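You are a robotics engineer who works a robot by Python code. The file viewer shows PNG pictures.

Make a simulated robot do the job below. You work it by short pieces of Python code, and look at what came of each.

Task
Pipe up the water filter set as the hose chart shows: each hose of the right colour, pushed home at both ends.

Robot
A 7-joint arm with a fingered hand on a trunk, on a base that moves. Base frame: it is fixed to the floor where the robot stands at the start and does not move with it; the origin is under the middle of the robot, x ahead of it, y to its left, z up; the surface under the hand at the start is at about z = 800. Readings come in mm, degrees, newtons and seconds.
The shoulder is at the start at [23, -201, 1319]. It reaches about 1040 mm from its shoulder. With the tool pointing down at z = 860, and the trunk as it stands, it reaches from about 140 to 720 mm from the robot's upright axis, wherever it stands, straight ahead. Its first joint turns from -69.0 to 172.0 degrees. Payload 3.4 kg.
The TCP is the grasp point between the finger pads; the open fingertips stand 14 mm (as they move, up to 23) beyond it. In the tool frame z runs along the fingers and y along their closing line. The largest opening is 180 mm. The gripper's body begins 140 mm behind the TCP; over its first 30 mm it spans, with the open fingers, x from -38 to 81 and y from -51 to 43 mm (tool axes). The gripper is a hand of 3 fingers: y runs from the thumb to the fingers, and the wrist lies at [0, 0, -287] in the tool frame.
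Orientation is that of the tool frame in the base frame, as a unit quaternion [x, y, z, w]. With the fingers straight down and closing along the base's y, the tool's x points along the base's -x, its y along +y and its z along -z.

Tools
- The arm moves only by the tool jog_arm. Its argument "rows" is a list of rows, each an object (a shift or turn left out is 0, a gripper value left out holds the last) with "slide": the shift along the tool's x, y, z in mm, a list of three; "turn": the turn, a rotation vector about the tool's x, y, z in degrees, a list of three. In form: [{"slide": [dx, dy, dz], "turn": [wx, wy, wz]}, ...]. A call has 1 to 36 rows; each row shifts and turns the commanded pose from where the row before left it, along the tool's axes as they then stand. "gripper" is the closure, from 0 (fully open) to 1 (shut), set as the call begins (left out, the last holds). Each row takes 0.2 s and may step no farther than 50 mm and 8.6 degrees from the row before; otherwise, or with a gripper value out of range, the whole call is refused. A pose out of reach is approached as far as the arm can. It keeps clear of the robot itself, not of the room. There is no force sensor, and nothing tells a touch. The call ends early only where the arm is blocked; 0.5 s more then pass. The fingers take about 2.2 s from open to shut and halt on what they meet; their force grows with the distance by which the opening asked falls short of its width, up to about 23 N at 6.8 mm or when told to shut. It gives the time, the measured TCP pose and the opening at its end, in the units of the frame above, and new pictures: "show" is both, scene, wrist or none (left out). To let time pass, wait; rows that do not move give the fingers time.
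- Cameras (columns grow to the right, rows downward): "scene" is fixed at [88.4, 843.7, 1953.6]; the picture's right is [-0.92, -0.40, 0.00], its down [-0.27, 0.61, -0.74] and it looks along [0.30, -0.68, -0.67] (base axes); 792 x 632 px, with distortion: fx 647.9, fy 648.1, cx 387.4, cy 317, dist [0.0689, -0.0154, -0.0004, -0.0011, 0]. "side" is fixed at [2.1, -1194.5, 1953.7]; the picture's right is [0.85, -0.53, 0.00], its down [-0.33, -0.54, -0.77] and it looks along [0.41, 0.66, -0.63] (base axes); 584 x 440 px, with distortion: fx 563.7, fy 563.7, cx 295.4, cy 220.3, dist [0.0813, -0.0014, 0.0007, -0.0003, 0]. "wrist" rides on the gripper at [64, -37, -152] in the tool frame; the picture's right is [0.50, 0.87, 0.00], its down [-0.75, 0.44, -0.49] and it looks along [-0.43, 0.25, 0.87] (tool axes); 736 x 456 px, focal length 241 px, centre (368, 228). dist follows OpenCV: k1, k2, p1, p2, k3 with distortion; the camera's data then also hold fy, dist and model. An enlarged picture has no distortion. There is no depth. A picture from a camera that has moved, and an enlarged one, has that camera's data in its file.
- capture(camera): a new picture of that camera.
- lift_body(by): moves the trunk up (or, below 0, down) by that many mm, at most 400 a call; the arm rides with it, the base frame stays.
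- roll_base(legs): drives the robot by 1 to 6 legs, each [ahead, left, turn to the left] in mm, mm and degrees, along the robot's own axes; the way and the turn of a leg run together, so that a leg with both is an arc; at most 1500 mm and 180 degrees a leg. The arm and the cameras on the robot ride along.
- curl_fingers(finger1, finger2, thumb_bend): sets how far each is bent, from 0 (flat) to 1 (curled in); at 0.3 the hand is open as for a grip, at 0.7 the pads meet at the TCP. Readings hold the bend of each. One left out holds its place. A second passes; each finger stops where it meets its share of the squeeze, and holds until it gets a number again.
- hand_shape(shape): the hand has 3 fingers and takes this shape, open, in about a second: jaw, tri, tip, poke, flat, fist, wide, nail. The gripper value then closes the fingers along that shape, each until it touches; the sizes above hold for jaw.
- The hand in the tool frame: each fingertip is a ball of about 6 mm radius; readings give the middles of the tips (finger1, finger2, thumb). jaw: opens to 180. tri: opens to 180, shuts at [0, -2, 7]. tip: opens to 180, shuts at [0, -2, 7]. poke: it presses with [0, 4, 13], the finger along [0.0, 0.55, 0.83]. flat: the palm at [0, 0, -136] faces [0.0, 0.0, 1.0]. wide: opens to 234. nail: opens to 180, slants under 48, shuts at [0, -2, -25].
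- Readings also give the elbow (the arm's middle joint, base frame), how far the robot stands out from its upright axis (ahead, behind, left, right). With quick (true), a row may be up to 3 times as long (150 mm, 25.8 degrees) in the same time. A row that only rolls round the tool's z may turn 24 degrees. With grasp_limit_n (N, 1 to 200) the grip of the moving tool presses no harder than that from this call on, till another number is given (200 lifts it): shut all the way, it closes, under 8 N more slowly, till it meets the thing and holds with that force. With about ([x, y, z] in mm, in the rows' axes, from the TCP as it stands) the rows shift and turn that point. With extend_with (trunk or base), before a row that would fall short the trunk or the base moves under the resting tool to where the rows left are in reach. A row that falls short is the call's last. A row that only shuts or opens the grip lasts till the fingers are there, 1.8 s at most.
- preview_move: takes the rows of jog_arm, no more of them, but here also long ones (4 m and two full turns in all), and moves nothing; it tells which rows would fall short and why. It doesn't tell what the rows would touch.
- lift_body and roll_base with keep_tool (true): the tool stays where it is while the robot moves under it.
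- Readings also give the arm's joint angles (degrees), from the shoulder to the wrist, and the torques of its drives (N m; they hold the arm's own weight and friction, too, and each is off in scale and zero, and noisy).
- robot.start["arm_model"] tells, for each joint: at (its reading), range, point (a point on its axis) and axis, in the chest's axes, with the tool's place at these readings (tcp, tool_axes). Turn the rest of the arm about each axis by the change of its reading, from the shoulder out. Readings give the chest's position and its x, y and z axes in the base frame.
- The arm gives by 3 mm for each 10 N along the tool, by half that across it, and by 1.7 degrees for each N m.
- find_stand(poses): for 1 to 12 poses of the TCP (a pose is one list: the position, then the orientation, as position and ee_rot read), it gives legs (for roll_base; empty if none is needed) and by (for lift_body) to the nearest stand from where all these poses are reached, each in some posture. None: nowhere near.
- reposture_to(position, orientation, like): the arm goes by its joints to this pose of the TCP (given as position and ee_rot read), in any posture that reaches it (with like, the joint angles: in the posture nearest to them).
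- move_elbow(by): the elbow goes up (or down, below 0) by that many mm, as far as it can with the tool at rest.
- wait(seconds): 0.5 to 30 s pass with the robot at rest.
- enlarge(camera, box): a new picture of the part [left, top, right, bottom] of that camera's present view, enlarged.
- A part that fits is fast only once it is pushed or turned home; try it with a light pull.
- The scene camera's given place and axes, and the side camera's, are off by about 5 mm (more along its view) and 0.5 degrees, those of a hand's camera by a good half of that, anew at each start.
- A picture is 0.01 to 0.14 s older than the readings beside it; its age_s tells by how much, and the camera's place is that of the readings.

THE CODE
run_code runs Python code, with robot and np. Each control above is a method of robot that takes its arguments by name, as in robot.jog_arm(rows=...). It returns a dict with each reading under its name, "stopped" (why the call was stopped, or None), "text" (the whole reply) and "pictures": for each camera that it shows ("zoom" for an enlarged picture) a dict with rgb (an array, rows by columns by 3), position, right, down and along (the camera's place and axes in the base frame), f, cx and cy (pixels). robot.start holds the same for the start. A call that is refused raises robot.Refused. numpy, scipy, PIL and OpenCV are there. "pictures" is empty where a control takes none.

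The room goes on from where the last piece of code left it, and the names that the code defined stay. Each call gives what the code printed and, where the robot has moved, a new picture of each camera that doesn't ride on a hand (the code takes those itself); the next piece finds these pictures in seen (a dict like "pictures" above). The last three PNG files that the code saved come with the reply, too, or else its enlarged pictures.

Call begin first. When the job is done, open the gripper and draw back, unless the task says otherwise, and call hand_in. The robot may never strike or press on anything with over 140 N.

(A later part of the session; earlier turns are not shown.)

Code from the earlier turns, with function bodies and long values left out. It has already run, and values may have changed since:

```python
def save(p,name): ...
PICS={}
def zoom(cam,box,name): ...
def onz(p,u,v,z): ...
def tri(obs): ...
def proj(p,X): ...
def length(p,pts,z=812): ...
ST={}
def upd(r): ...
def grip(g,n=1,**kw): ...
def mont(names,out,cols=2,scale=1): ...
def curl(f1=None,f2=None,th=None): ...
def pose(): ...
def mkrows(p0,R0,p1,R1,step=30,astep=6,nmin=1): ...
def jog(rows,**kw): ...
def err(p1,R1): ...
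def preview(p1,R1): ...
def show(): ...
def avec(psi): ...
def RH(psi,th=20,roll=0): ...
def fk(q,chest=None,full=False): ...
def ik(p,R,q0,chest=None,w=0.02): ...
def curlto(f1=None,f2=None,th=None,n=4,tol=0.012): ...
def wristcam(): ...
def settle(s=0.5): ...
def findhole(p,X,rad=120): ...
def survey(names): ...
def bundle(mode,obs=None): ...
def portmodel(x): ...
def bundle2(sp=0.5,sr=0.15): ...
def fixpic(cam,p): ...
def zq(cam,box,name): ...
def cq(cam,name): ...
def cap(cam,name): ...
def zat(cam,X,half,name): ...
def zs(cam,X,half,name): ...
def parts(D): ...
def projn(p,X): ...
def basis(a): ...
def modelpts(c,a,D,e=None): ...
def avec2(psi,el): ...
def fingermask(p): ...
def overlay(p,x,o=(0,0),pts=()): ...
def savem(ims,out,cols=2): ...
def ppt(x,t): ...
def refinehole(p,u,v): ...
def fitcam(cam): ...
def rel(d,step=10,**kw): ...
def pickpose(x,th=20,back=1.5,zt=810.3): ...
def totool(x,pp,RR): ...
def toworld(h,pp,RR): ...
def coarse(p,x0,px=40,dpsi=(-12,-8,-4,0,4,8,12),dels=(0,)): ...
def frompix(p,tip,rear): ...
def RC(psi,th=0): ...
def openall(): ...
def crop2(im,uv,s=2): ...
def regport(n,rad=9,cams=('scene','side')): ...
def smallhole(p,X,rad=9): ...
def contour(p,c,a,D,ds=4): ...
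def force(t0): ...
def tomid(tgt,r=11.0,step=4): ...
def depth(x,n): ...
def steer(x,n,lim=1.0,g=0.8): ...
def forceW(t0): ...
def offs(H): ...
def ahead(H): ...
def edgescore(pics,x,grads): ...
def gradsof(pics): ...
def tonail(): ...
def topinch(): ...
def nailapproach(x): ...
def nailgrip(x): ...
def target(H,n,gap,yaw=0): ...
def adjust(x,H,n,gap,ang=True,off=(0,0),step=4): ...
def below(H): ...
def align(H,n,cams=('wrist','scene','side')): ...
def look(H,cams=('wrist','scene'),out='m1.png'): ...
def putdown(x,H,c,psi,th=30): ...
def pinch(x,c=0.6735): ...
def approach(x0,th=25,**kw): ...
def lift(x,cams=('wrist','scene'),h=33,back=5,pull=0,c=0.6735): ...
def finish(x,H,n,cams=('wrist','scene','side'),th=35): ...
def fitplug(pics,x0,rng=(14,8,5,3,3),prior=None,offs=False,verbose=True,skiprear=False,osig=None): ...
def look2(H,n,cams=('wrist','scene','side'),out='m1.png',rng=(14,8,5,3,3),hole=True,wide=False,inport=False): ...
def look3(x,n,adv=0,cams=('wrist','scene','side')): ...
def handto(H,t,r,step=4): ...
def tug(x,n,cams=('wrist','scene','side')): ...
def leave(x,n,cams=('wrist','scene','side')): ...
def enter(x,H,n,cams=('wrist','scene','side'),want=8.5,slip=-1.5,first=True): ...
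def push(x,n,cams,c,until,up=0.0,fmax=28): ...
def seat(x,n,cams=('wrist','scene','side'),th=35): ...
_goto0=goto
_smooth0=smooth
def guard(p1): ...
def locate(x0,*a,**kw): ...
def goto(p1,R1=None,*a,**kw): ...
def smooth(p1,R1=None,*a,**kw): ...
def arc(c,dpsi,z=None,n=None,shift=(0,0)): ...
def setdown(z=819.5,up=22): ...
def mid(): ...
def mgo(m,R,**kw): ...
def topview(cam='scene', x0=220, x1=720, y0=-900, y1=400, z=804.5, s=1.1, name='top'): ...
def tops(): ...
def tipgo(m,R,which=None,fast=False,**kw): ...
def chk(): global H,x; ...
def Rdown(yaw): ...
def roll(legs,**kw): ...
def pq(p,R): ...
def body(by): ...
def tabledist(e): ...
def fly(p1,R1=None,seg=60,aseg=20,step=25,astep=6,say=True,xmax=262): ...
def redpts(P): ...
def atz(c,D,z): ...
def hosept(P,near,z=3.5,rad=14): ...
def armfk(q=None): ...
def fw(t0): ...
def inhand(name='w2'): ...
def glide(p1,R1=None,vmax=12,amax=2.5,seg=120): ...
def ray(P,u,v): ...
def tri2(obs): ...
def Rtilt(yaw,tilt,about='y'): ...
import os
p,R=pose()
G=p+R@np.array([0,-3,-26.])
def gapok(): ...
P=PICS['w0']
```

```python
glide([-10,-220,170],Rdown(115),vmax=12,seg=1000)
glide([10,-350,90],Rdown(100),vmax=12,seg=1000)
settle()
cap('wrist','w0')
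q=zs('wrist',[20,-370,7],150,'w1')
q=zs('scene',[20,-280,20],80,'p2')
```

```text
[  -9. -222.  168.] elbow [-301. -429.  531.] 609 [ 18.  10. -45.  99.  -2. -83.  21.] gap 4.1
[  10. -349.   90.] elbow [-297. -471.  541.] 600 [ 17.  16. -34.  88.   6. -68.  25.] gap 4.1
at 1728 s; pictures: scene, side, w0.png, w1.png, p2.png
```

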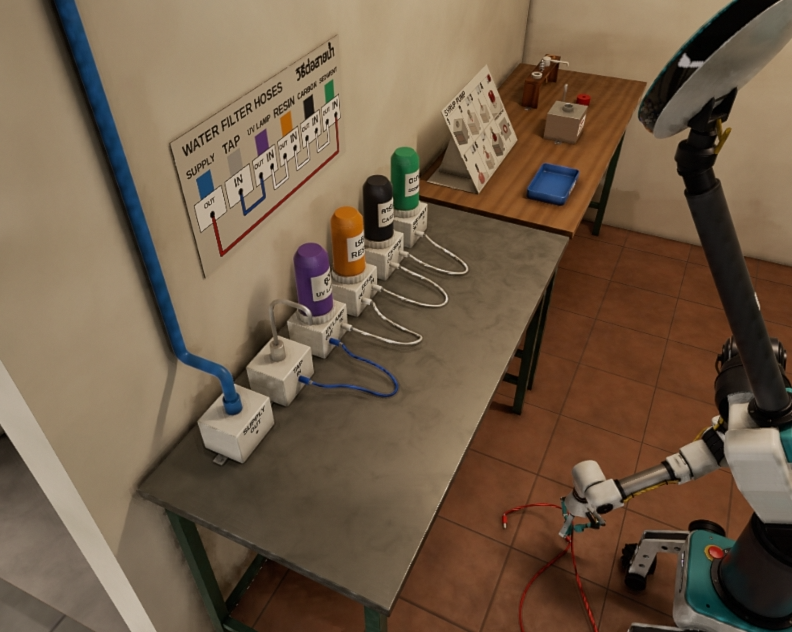

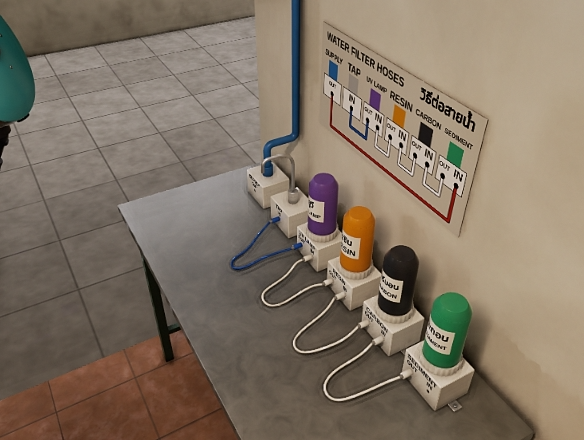

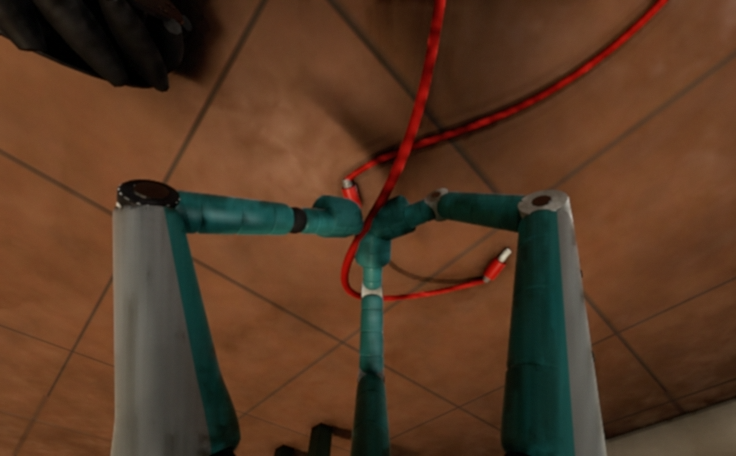

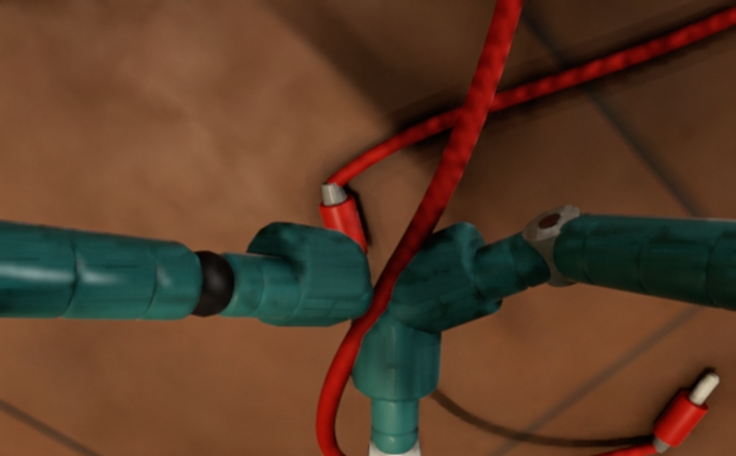

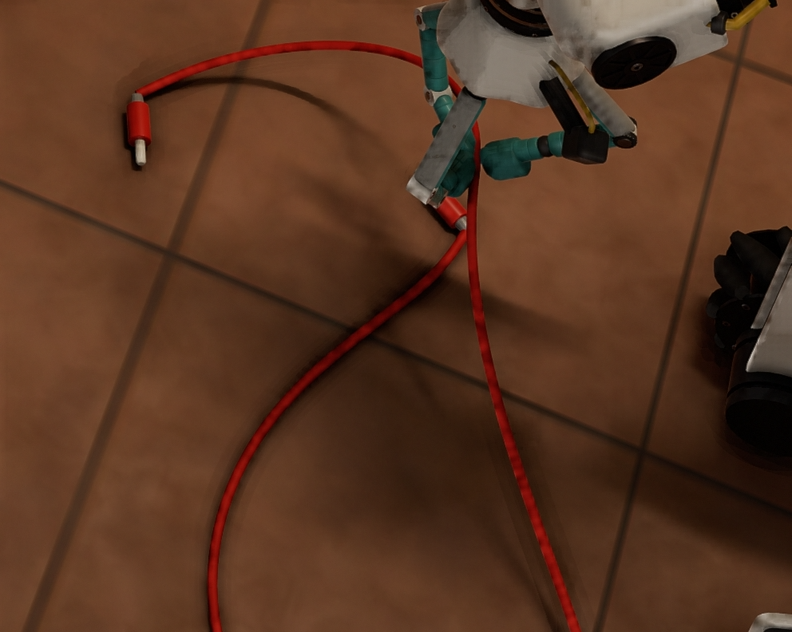

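```python
P=PICS['w1']; J=onz(P,331,186,7.5); B=onz(P,355,240,7.5); print(J,B)
ax=(B-J)/np.linalg.norm(B-J); C1=J+ax*19; print('plug centre',C1,np.degrees(np.arctan2(ax[1],ax[0])))
h=92; Gt=C1-62*np.array([np.cos(np.radians(h)),np.sin(np.radians(h)),0])
Rk=Rdown(h); tg=Gt-Rk@np.array([0,-3,0.])
glide([tg[0],tg[1],40],Rk,vmax=8,seg=1000)
glide([tg[0],tg[1],5],Rk,vmax=6,seg=1000)
settle()
q=zs('wrist',(C1+Gt)/2,130,'w1')
q=zs('scene',(C1+Gt)/2,30,'p2')
```

```text
[  -2.71 -366.05    7.5 ] [  19.83 -378.19    7.5 ]
plug centre [  14.02 -375.06    7.5 ] -28.322040435113514
[  20. -437.   41.] elbow [-274. -488.  540.] 578 [ 20.  18. -28.  76.  12. -59.  24.] gap 3.8
[  18. -438.    4.] elbow [-252. -476.  537.] 560 [ 23.  16. -29.  66.  13. -52.  22.] gap 3.8
at 1738 s; pictures: scene, side, w1.png, p2.png
```

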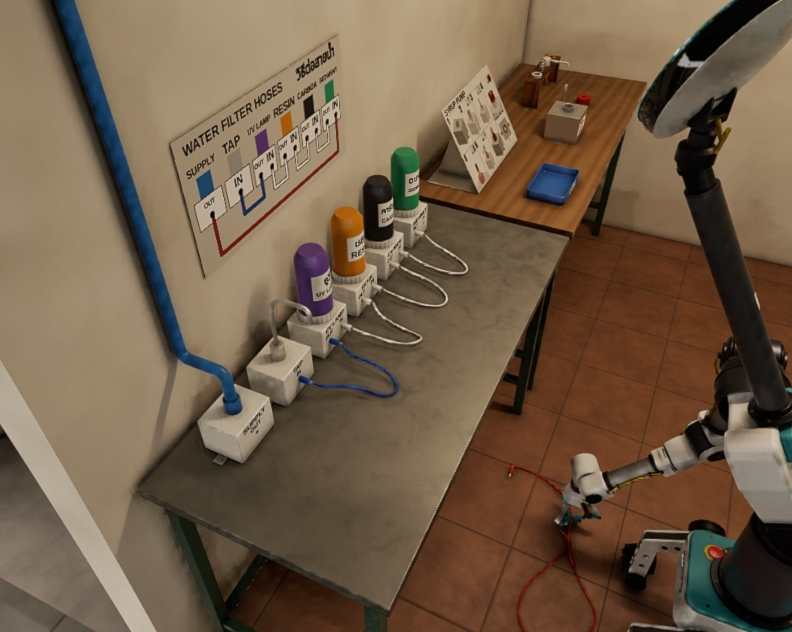

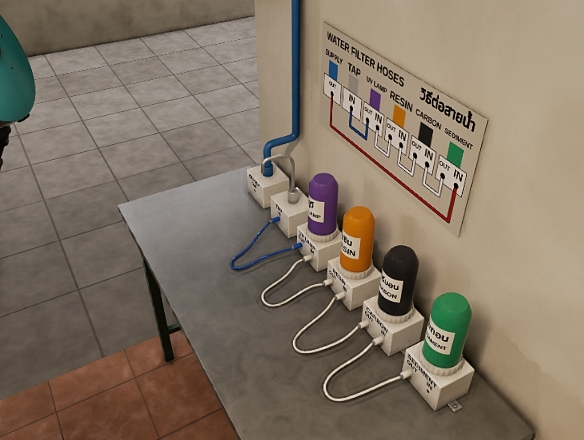

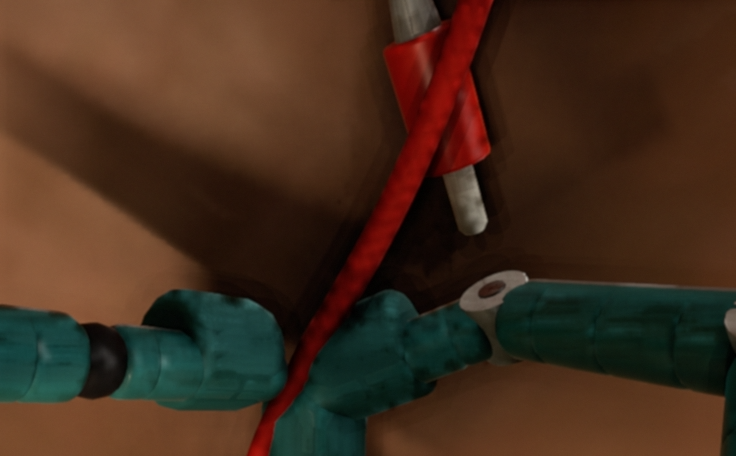

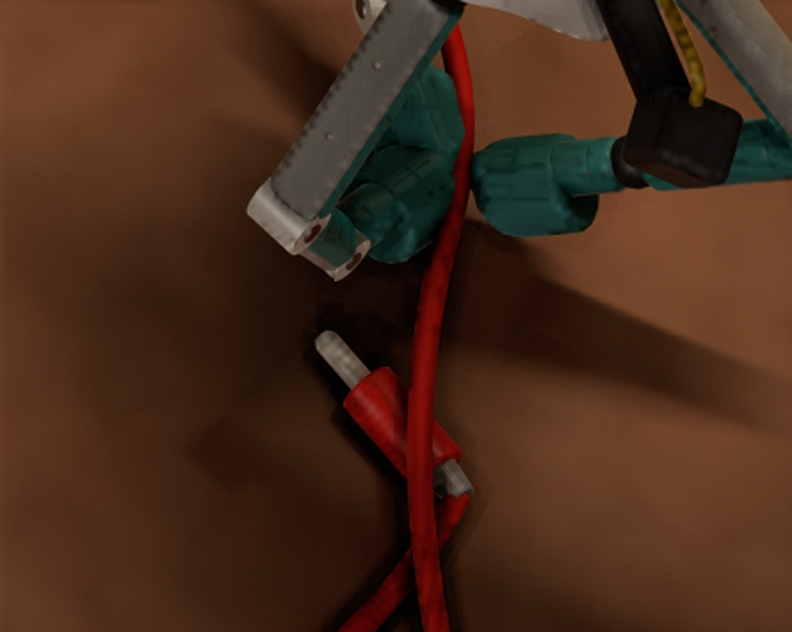

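```python
import inspect
print({k:v for k,v in ST.items() if k not in ('pictures','text')} if isinstance(ST,dict) else ST)
P=cap('wrist','w.png')
```

```text
{'stopped': None, 't': 1738.2, 'position': [18.0, -437.9, 4.3], 'ee_rot': [0.695, 0.719, 0.002, -0.001], 'finger_gap': 3.8, 'shape': 'nail', 'bend': [0.75, 0.76, 0.48], 'fingertips': [[3.6, 3.7, -25.8], [-1.9, 3.8, -25.8], [-0.2, -10.2, -26.3]], 'joint angles': [23.1, 16.2, -28.9, 66.2, 13.0, -52.2, 21.8], 'joint torques': [4.92, 4.27, 1.95, 6.37, -0.81, 0.22, -0.12], 'elbow': [-256.1, -476.1, 533.1], 'trunk travel left (down, up)': [-27.0, 515.0], 'robot x, y, heading': [-407.0, -181.6, 0.4], 'stands out': [567.0, 286.0, 265.0, 375.0], 'chest position': [-248.9, -185.3, 920.2], 'chest axes': [[0.8605, 0.0088, -0.5095], [-0.0082, 1.0, 0.0035], [0.5095, 0.0012, 0.8605]], "joints allow a turn about the tool's z of": [210.0, -290.0], 'stopped in row 17': 'the arm was blocked; the commanded pose is now the measured one'}
at 1738 s; pictures: w.png.png
```

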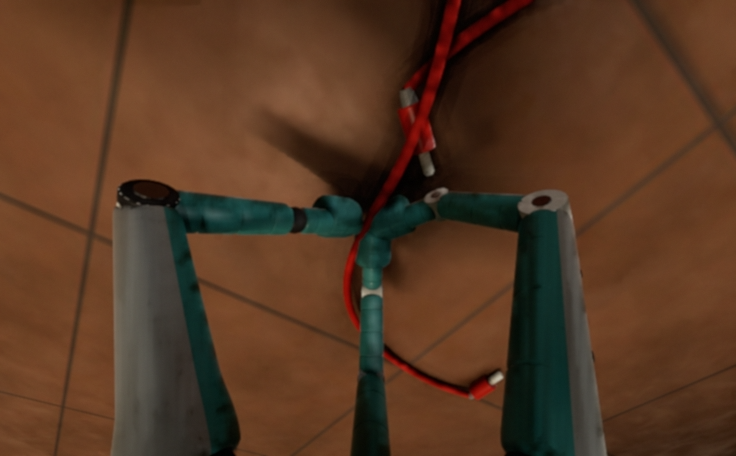

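```python
p,R=pose()
inhand('w2')
zs('side',np.array([20,-400,20.]),250,'s1')
zs('scene',np.array([20,-300,20.]),450,'s2')
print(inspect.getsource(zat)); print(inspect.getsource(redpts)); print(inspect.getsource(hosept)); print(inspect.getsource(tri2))
```

```text
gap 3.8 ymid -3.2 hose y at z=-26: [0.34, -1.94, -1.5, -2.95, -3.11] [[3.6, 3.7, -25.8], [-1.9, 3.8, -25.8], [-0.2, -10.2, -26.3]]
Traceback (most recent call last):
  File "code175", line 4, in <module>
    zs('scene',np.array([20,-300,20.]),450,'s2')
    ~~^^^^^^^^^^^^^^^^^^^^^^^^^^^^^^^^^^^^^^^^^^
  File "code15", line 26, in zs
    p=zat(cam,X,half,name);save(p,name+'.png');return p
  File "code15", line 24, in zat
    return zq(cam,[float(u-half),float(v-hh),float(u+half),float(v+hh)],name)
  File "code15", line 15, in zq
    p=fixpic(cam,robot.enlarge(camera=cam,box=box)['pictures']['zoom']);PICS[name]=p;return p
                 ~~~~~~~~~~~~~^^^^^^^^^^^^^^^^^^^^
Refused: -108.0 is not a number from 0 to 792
at 1738 s; pictures: w2.png, s1.png
```

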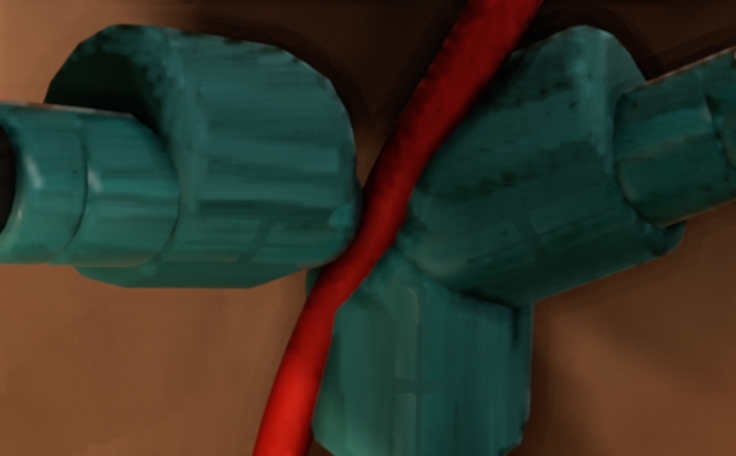

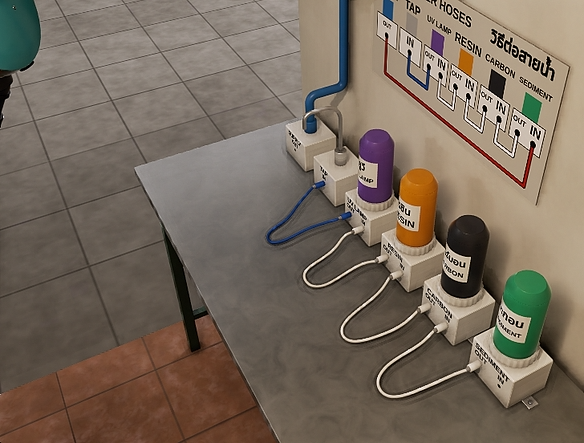

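```python
p,R=pose()
_smooth0(np.array([18,-430,-8.]),Rk,vmax=4,amax=2); print(ST['position'],ST['stopped'],ST['finger_gap'])
grip(0.87,grasp_limit_n=8); settle(0.5)
print(ST['finger_gap'],ST['fingertips'])
inhand('w2'); cap('wrist','w1')
p,R=pose(); zs('wrist',p+R@np.array([25,-3,-20.]),130,'w3')
```

```text
[18.1, -428.7, -8.0] None 3.8
16.3 [[9.4, 6.4, -26.4], [-10.8, 7.2, -25.8], [-0.4, -15.2, -25.0]]
gap 16.3 ymid -4.2 hose y at z=-26: [-1.55, -3.26, -5.83, -8.41, -9.14] [[9.4, 6.4, -26.4], [-10.8, 7.2, -25.8], [-0.4, -15.2, -25.0]]
at 1742 s; pictures: scene, side, w2.png, w1.png, w3.png
```

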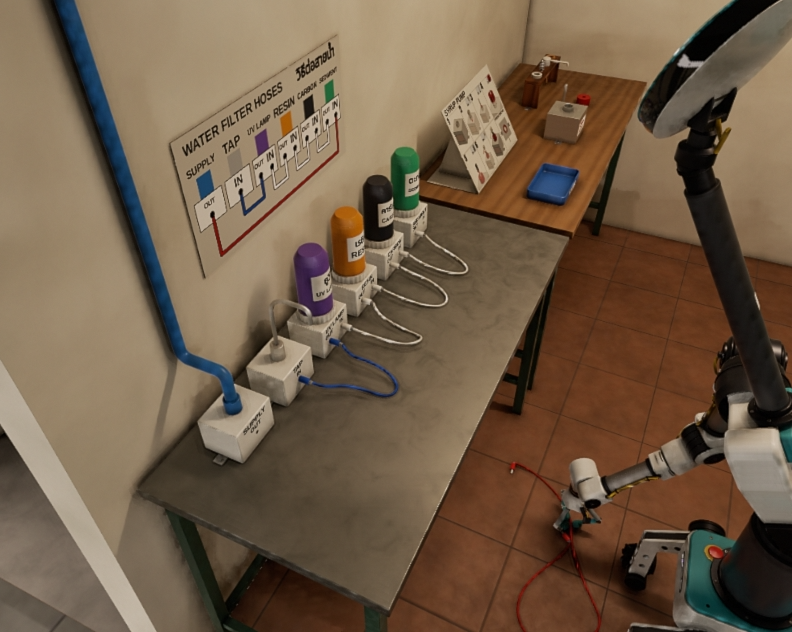

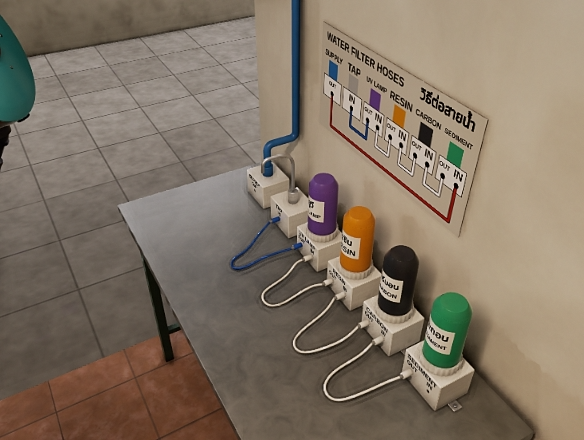

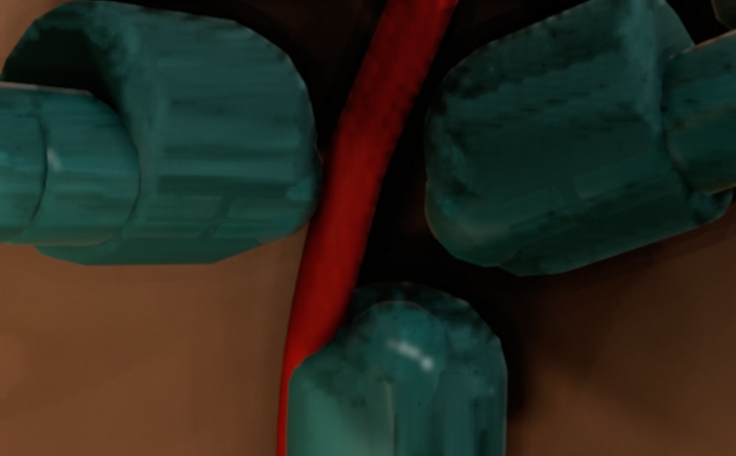

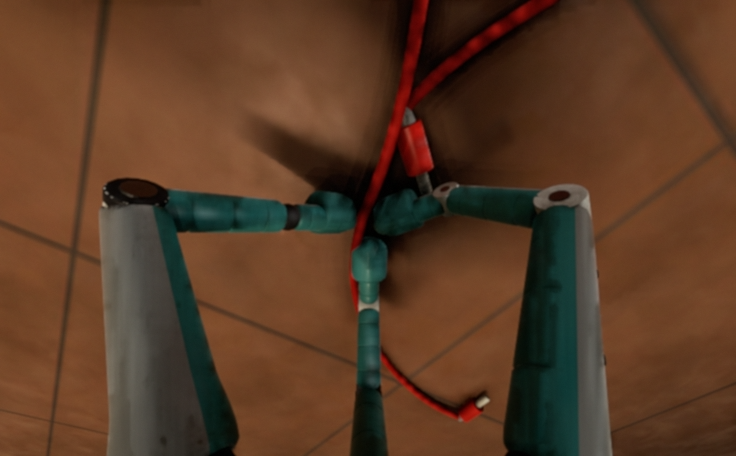

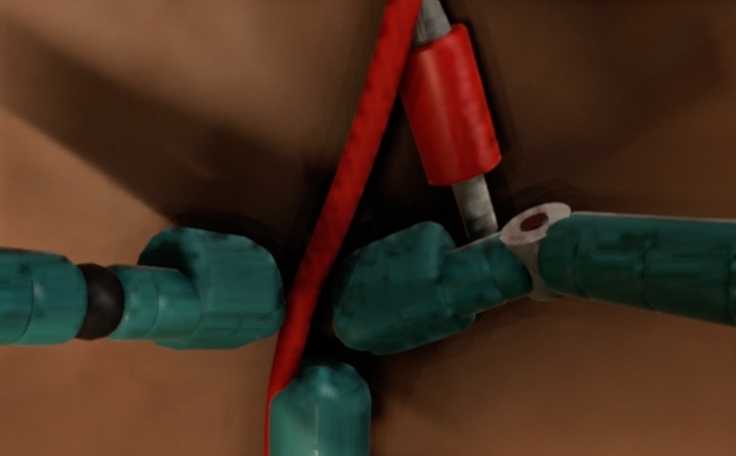

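```python
settle(0.5); t0=np.array(ST['joint torques'])
for z in (-12,-15,-17,-18.5,-19.5):
    p,R=pose(); _goto0(np.array([18,-429,z]),Rk,step=2,fix=0); settle(0.5)
    print(z,ST['position'],fw(t0),ST['fingertips'],ST['finger_gap'])
inhand('w2'); p,R=pose(); zs('wrist',p+R@np.array([25,-3,-20.]),130,'w3')
```

```text
-12 [18.5, -429.8, -9.5] [ 0.8  0.4 -3. ] [[10.7, 5.7, -24.5], [-11.0, 7.5, -26.5], [-0.4, -15.2, -25.0]] 15.8
-15 [18.0, -427.5, -17.9] [ 1.1  0.5 -2.7] [[10.7, 5.7, -24.5], [-11.0, 7.5, -26.5], [-0.4, -15.2, -25.0]] 15.8
-17 [16.8, -430.5, -14.7] [ 0.3 -0.1 -0.9] [[10.7, 5.7, -24.5], [-11.0, 7.5, -26.5], [-0.4, -15.2, -25.0]] 15.8
-18.5 [19.0, -430.1, -18.4] [ 3.6  1.1 -8.9] [[10.7, 5.7, -24.5], [-11.0, 7.5, -26.5], [0.4, -13.7, -26.1]] 16.5
-19.5 [17.4, -429.3, -20.1] [  1.8   3.1 -10.4] [[9.7, 7.3, -25.2], [-11.0, 7.5, -26.5], [0.4, -13.7, -26.1]] 16.5
gap 16.5 ymid -3.1 hose y at z=-26: [-0.51, -2.73, -5.06, -7.2, -8.72] [[9.7, 7.3, -25.2], [-11.0, 7.5, -26.5], [0.4, -13.7, -26.1]]
at 1749 s; pictures: scene, side, w2.png, w3.png
```

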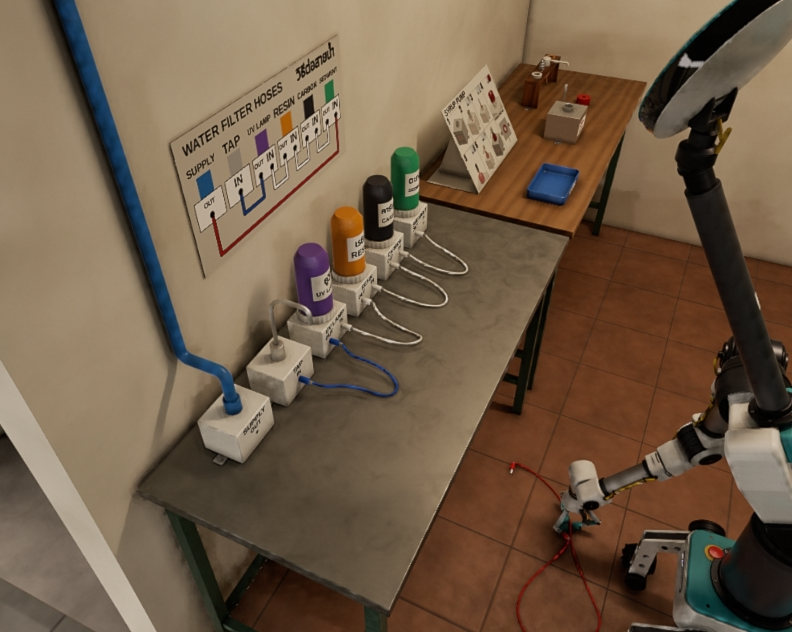

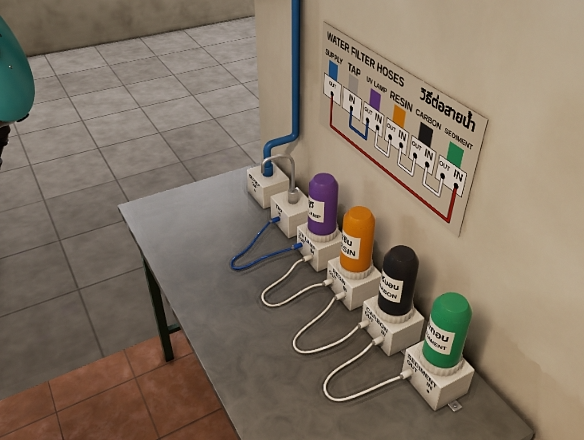

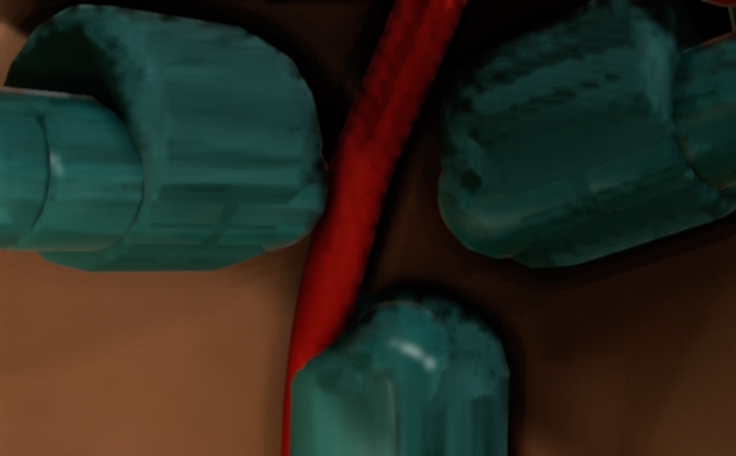

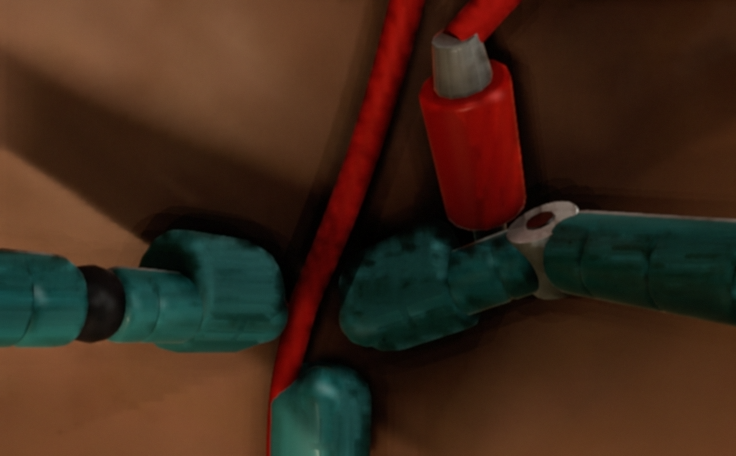

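```python
rel([0,0,15],step=3); rel([0,0,60],step=10); settle(0.5)
print(ST['position'])
cap('wrist','w1'); p,R=pose(); zs('wrist',np.array([20,-400,5.]),130,'w3')
```

```text
[18.0, -427.0, 54.0]
at 1753 s; pictures: scene, side, w1.png, w3.png
```

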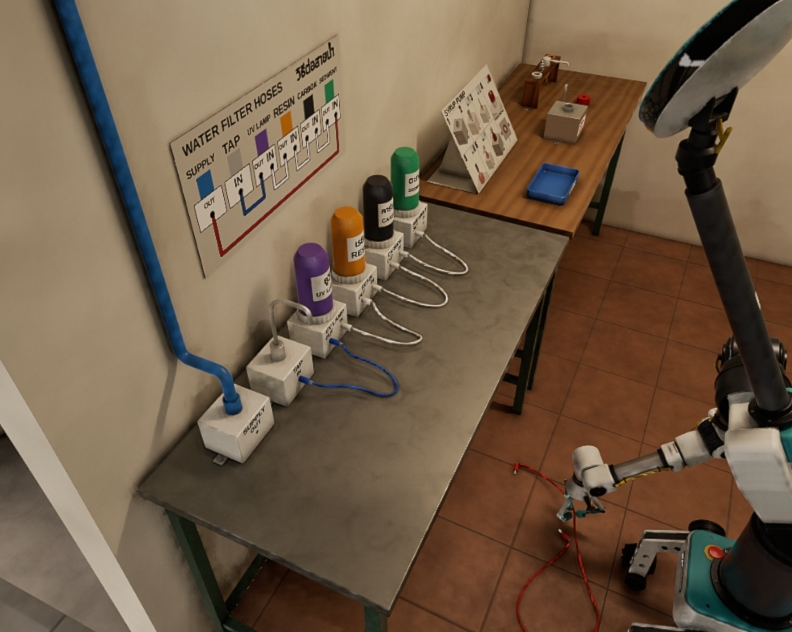

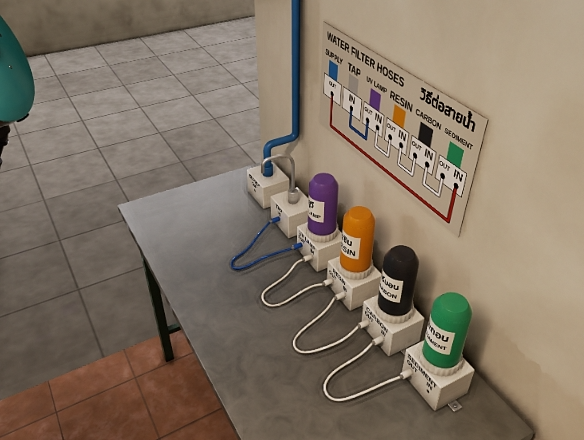

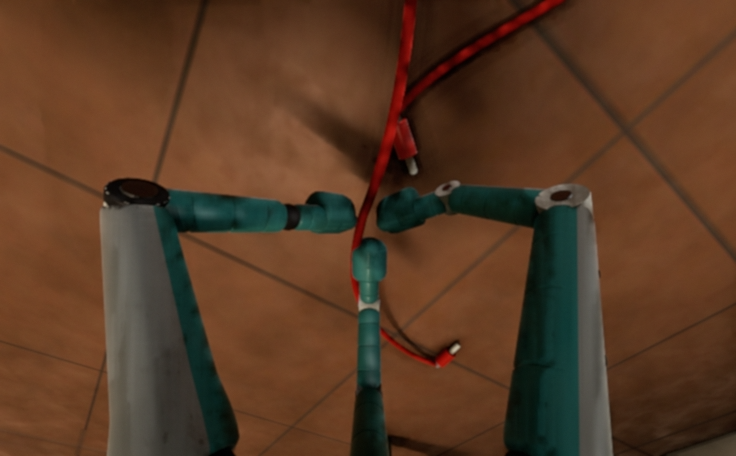

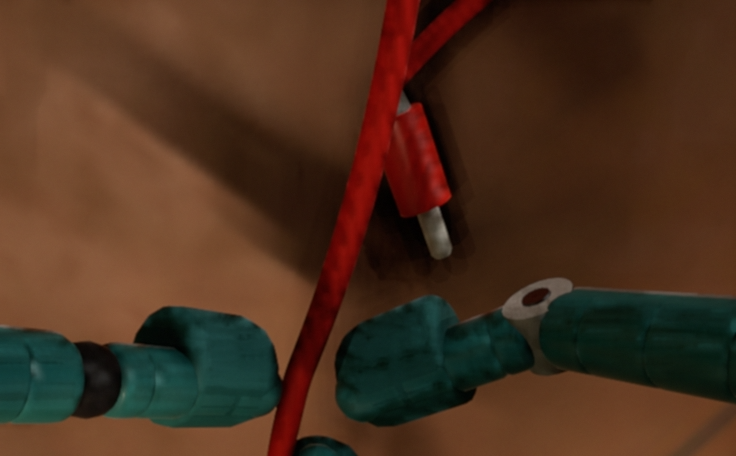

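```python
inhand('w0')
grip(1.0,grasp_limit_n=6); settle(1.0); print(ST['finger_gap'],ST['fingertips'],ST['bend'])
inhand('w2'); cap('wrist','w1')
```

```text
gap 15.8 ymid -3.3 hose y at z=-26: [-1.49, -3.82, -6.12, -8.87, -9.76] [[10.3, 5.7, -24.9], [-11.8, 8.0, -25.0], [0.2, -13.5, -24.6]]
8.7 [[6.1, 4.5, -25.6], [-9.1, 6.1, -25.2], [-0.1, -11.0, -25.0]] [0.74, 0.73, 0.48]
gap 8.7 ymid -2.9 hose y at z=-26: [-2.65, -3.49, -3.67, -6.31, -6.51] [[6.1, 4.5, -25.6], [-9.1, 6.1, -25.2], [-0.1, -11.0, -25.0]]
at 1755 s; pictures: scene, side, w0.png, w2.png, w1.png
```

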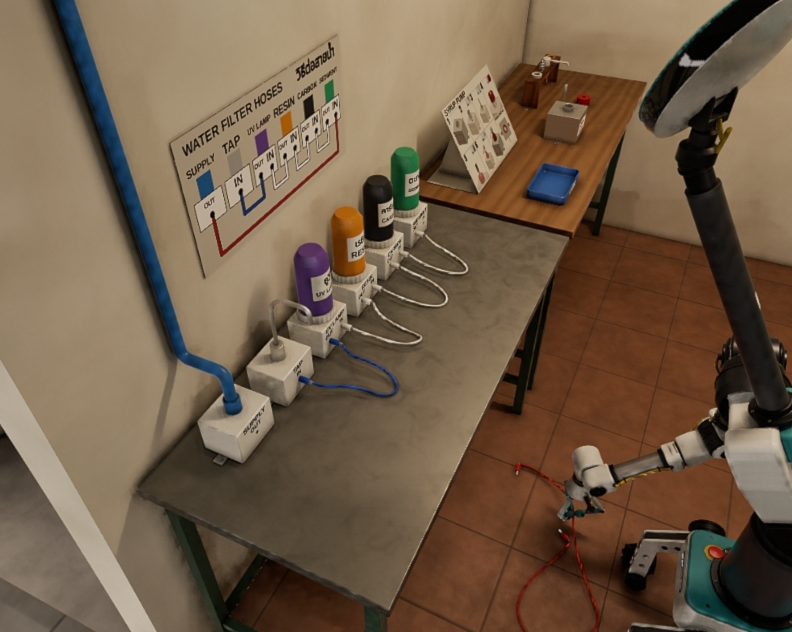

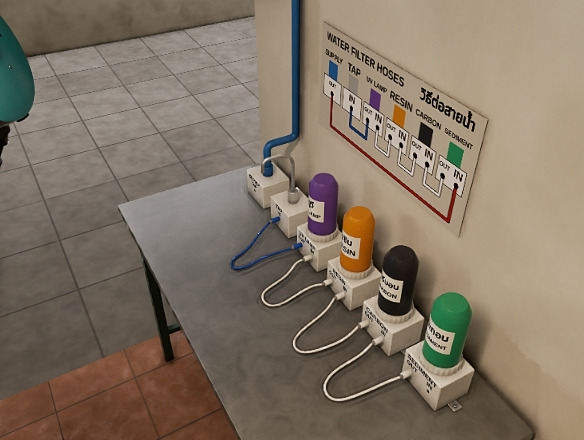

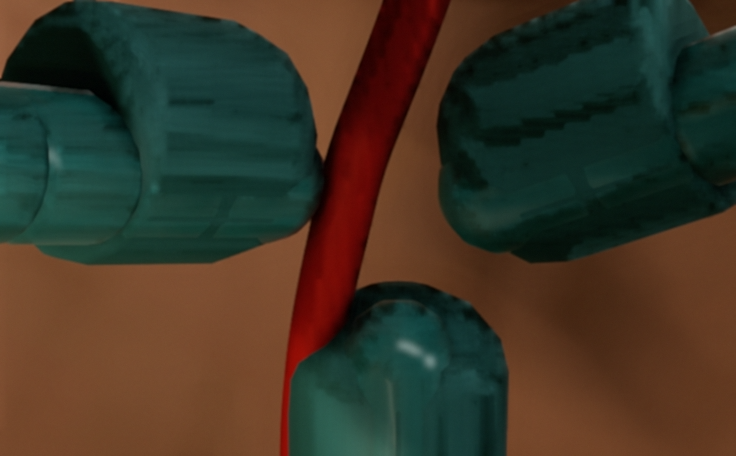

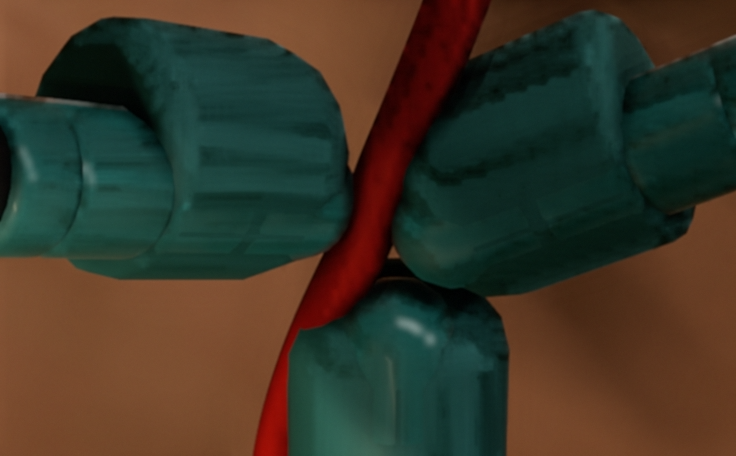

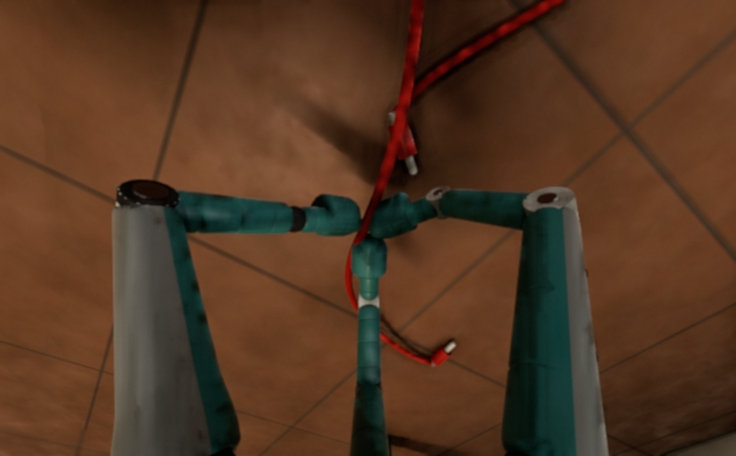

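```python
settle(2.0); print(ST['finger_gap'],ST['fingertips'],ST['bend'])
inhand('w0')
```

```text
8.7 [[6.1, 4.5, -25.6], [-9.1, 6.1, -25.2], [-0.1, -11.0, -25.0]] [0.74, 0.73, 0.48]
gap 8.7 ymid -2.9 hose y at z=-26: [-2.65, -3.49, -3.67, -6.35, -6.59] [[6.1, 4.5, -25.6], [-9.1, 6.1, -25.2], [-0.1, -11.0, -25.0]]
at 1757 s; pictures: scene, side, w0.png
```

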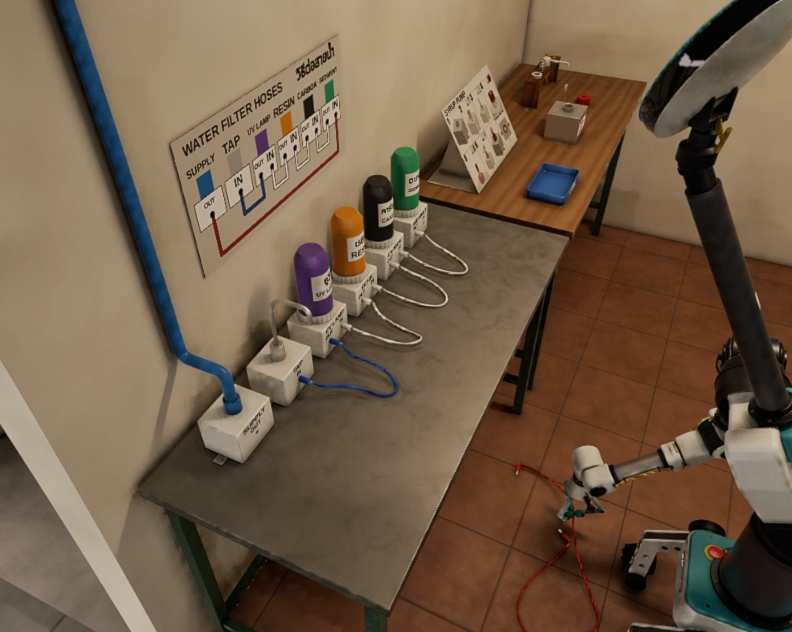

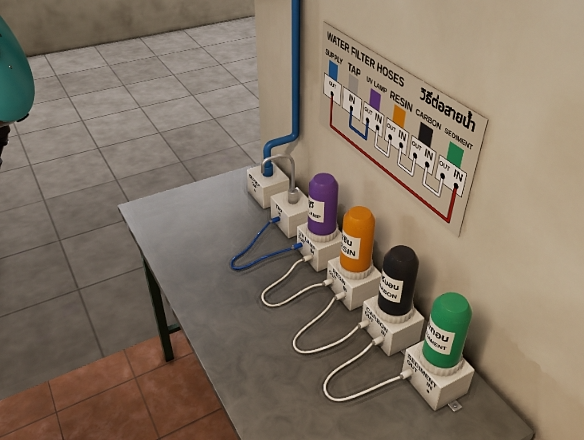

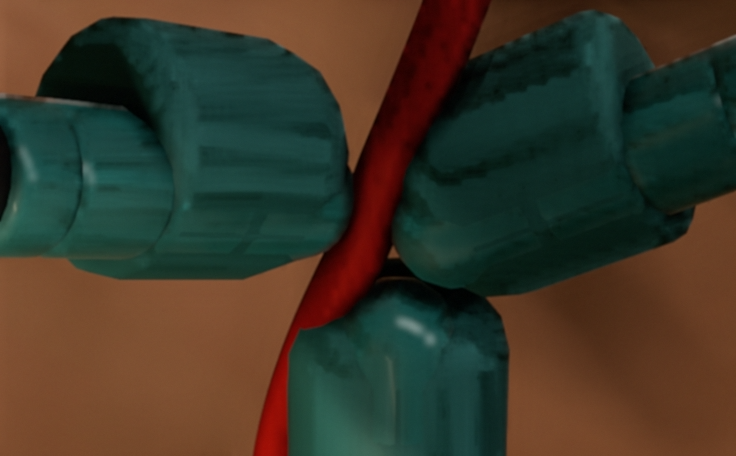

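```python
from PIL import Image
im=PICS['w0']['rgb'].astype(float)/255
Image.fromarray((np.clip(im**0.55*1.15,0,1)*255).astype('uint8')).resize((1104,684),Image.LANCZOS).save('e1.png')
p,R=pose(); P=zat('scene',p+np.array([0,0,25.]),40,'s2')
im=P['rgb'].astype(float)/255
Image.fromarray((np.clip(im**0.6*1.15,0,1)*255).astype('uint8')).save('e2.png')
```

```text
at 1757 s; pictures: e1.png, e2.png
```

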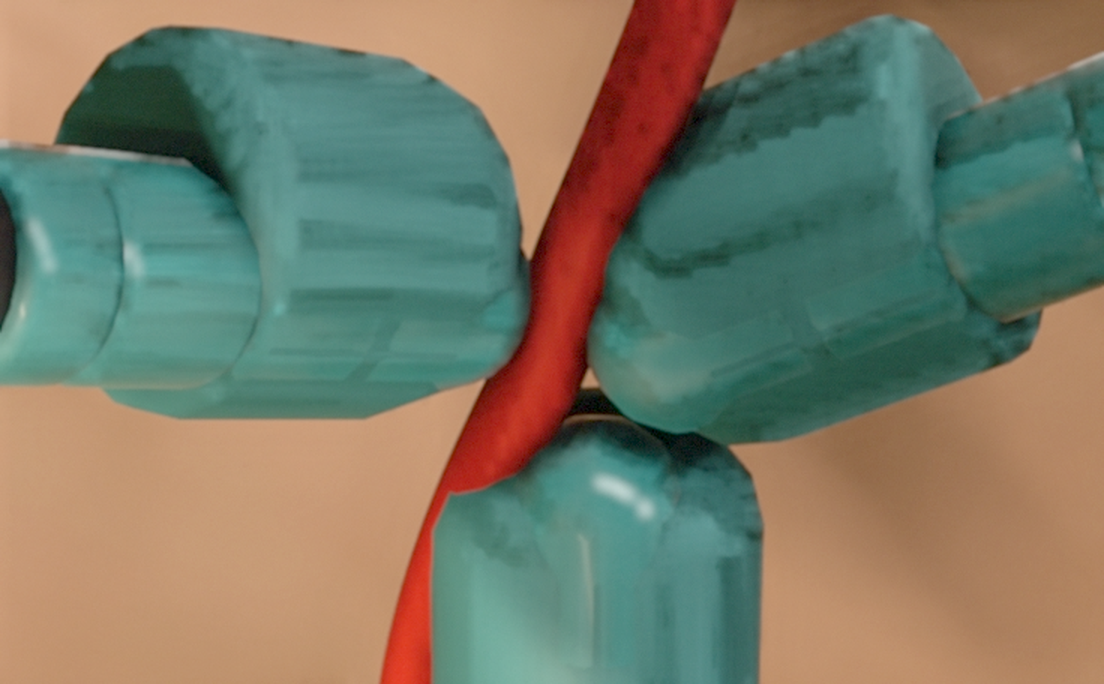

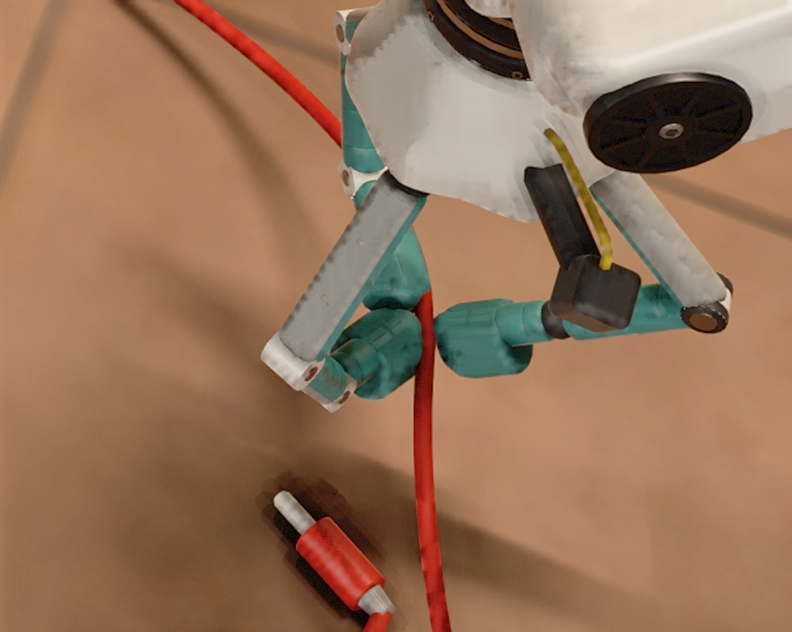

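```python
import cv2
p,R=pose(); P=PICS['w0']
def prj(P,X):
    d=np.array(X)-np.array(P['position']); z=d@np.array(P['along'])
    return np.array([P['cx']+P['f']*(d@np.array(P['right']))/z, P['cy']+P['f']*(d@np.array(P['down']))/z]),P['f']/z
im=(np.clip((P['rgb']/255.)**0.55*1.15,0,1)*255).astype('uint8').copy()
for t in ST['fingertips']:
    uv,s=prj(P,p+R@np.array(t)); cv2.circle(im,tuple(int(a) for a in uv),int(6*s),(255,255,0),1); print(uv,s)
Image.fromarray(im).save('e1.png')
```

```text
[470.75 221.87] 10.260668305559804
[405.4  339.07] 9.776308288181092
[300.87 196.92] 10.313967100042886
at 1757 s; pictures: e1.png
```

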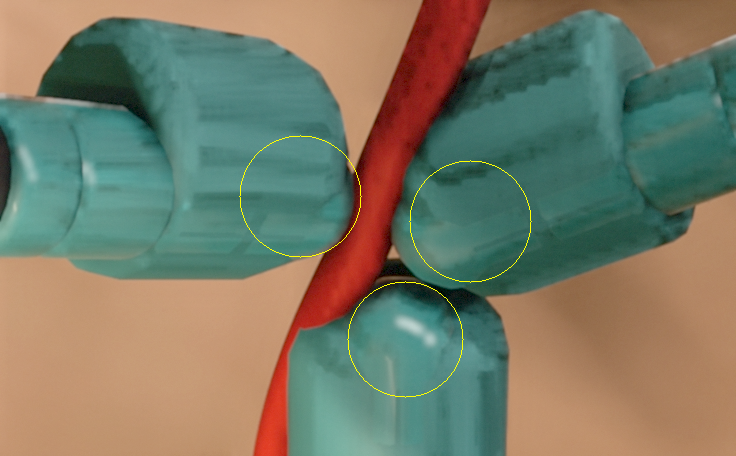

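```python
import linecache
hin=inhand
src=[ (k,''.join(v[2])) for k,v in linecache.cache.items() if k.startswith('code') and len(v)>2 and 'def inhand' in ''.join(v[2])]
for k,s in src:
    i=s.index('def inhand'); print(k,repr(s[i:i+420]))
ims=[]
for lim in (10,15,23):
    grip(1.0,grasp_limit_n=lim); settle(1.5); print(lim,ST['finger_gap']); settle(3); hin('w0'); ims.append(PICS['w0']['rgb'])
Image.fromarray((np.clip((np.vstack(ims)/255.)**0.6*1.1,0,1)*255).astype('uint8')).save('e1.png')
```

```text
code22 "def inhand(h):\n    c,a=h;return dict(f=round(c@FT,1),s=round(c@STl,1),z=round(c[2],1),yaw=round(np.degrees(np.arctan2(a@STl,a@FT)),1),tilt=round(np.degrees(np.arcsin(a[2])),1))\npp,RR=pose();H=totool(np.r_[XW3[:3]+[2,3.5,0],93,-7],pp,RR)\ndef look(H,cams=('wrist','scene'),rng=(20,14,8,5,3,3),out='m1.png',prior=None,pts=()):\n    pp,RR=pose();x0=toworld(H,pp,RR);pics=[zat(c,x0[:3]+avec2(*x0[3:])*8,{'wrist':62,'scene':66,"
code164 "def inhand(name='w2'):\n    p,R=pose(); zs('wrist',p+R@np.array([0,-3,-25.]),60,name); P=PICS[name]\n    c,D=redpts(P); ct=R.T@(c-p); Dt=D@R\n    t=ST['fingertips']; ym=((t[0][1]+t[1][1])/2+t[2][1])/2\n    W=ct+Dt*((-26-ct[2])/Dt[:,2])[:,None]; out=[]\n    for xx in (-20,-10,0,10,20):\n        s=abs(W[:,0]-xx)<2; s&=abs(W[:,1]+3)<8\n        out.append(round(float(np.median(W[s,1])),2) if s.sum() else None)\n    print('gap',S"
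code183 "def inhand' in ''.join(v[2])]\nfor k,s in src:\n    i=s.index('def inhand'); print(k,repr(s[i:i+420]))\nims=[]\nfor lim in (10,15,23):\n    grip(1.0,grasp_limit_n=lim); settle(1.5); print(lim,ST['finger_gap']); settle(3); hin('w0'); ims.append(PICS['w0']['rgb'])\nImage.fromarray((np.clip((np.vstack(ims)/255.)**0.6*1.1,0,1)*255).astype('uint8')).save('e1.png')"
10 7.3
gap 7.3 ymid -3.1 hose y at z=-26: [-1.84, None, -3.42, -6.15, -6.77] [[5.4, 3.9, -27.2], [-5.5, 5.7, -26.7], [-0.1, -11.0, -25.0]]
15 5.8
gap 5.8 ymid -2.9 hose y at z=-26: [-0.31, None, -3.08, -6.06, -6.92] [[4.7, 3.7, -27.1], [-3.1, 5.0, -27.1], [0.2, -10.1, -26.3]]
23 5.8
gap 5.8 ymid -2.9 hose y at z=-26: [-0.21, None, -3.07, -6.11, -7.31] [[4.7, 3.7, -27.1], [-2.0, 4.7, -27.0], [0.2, -10.1, -26.3]]
at 1772 s; pictures: scene, side, w0.png, e1.png
```

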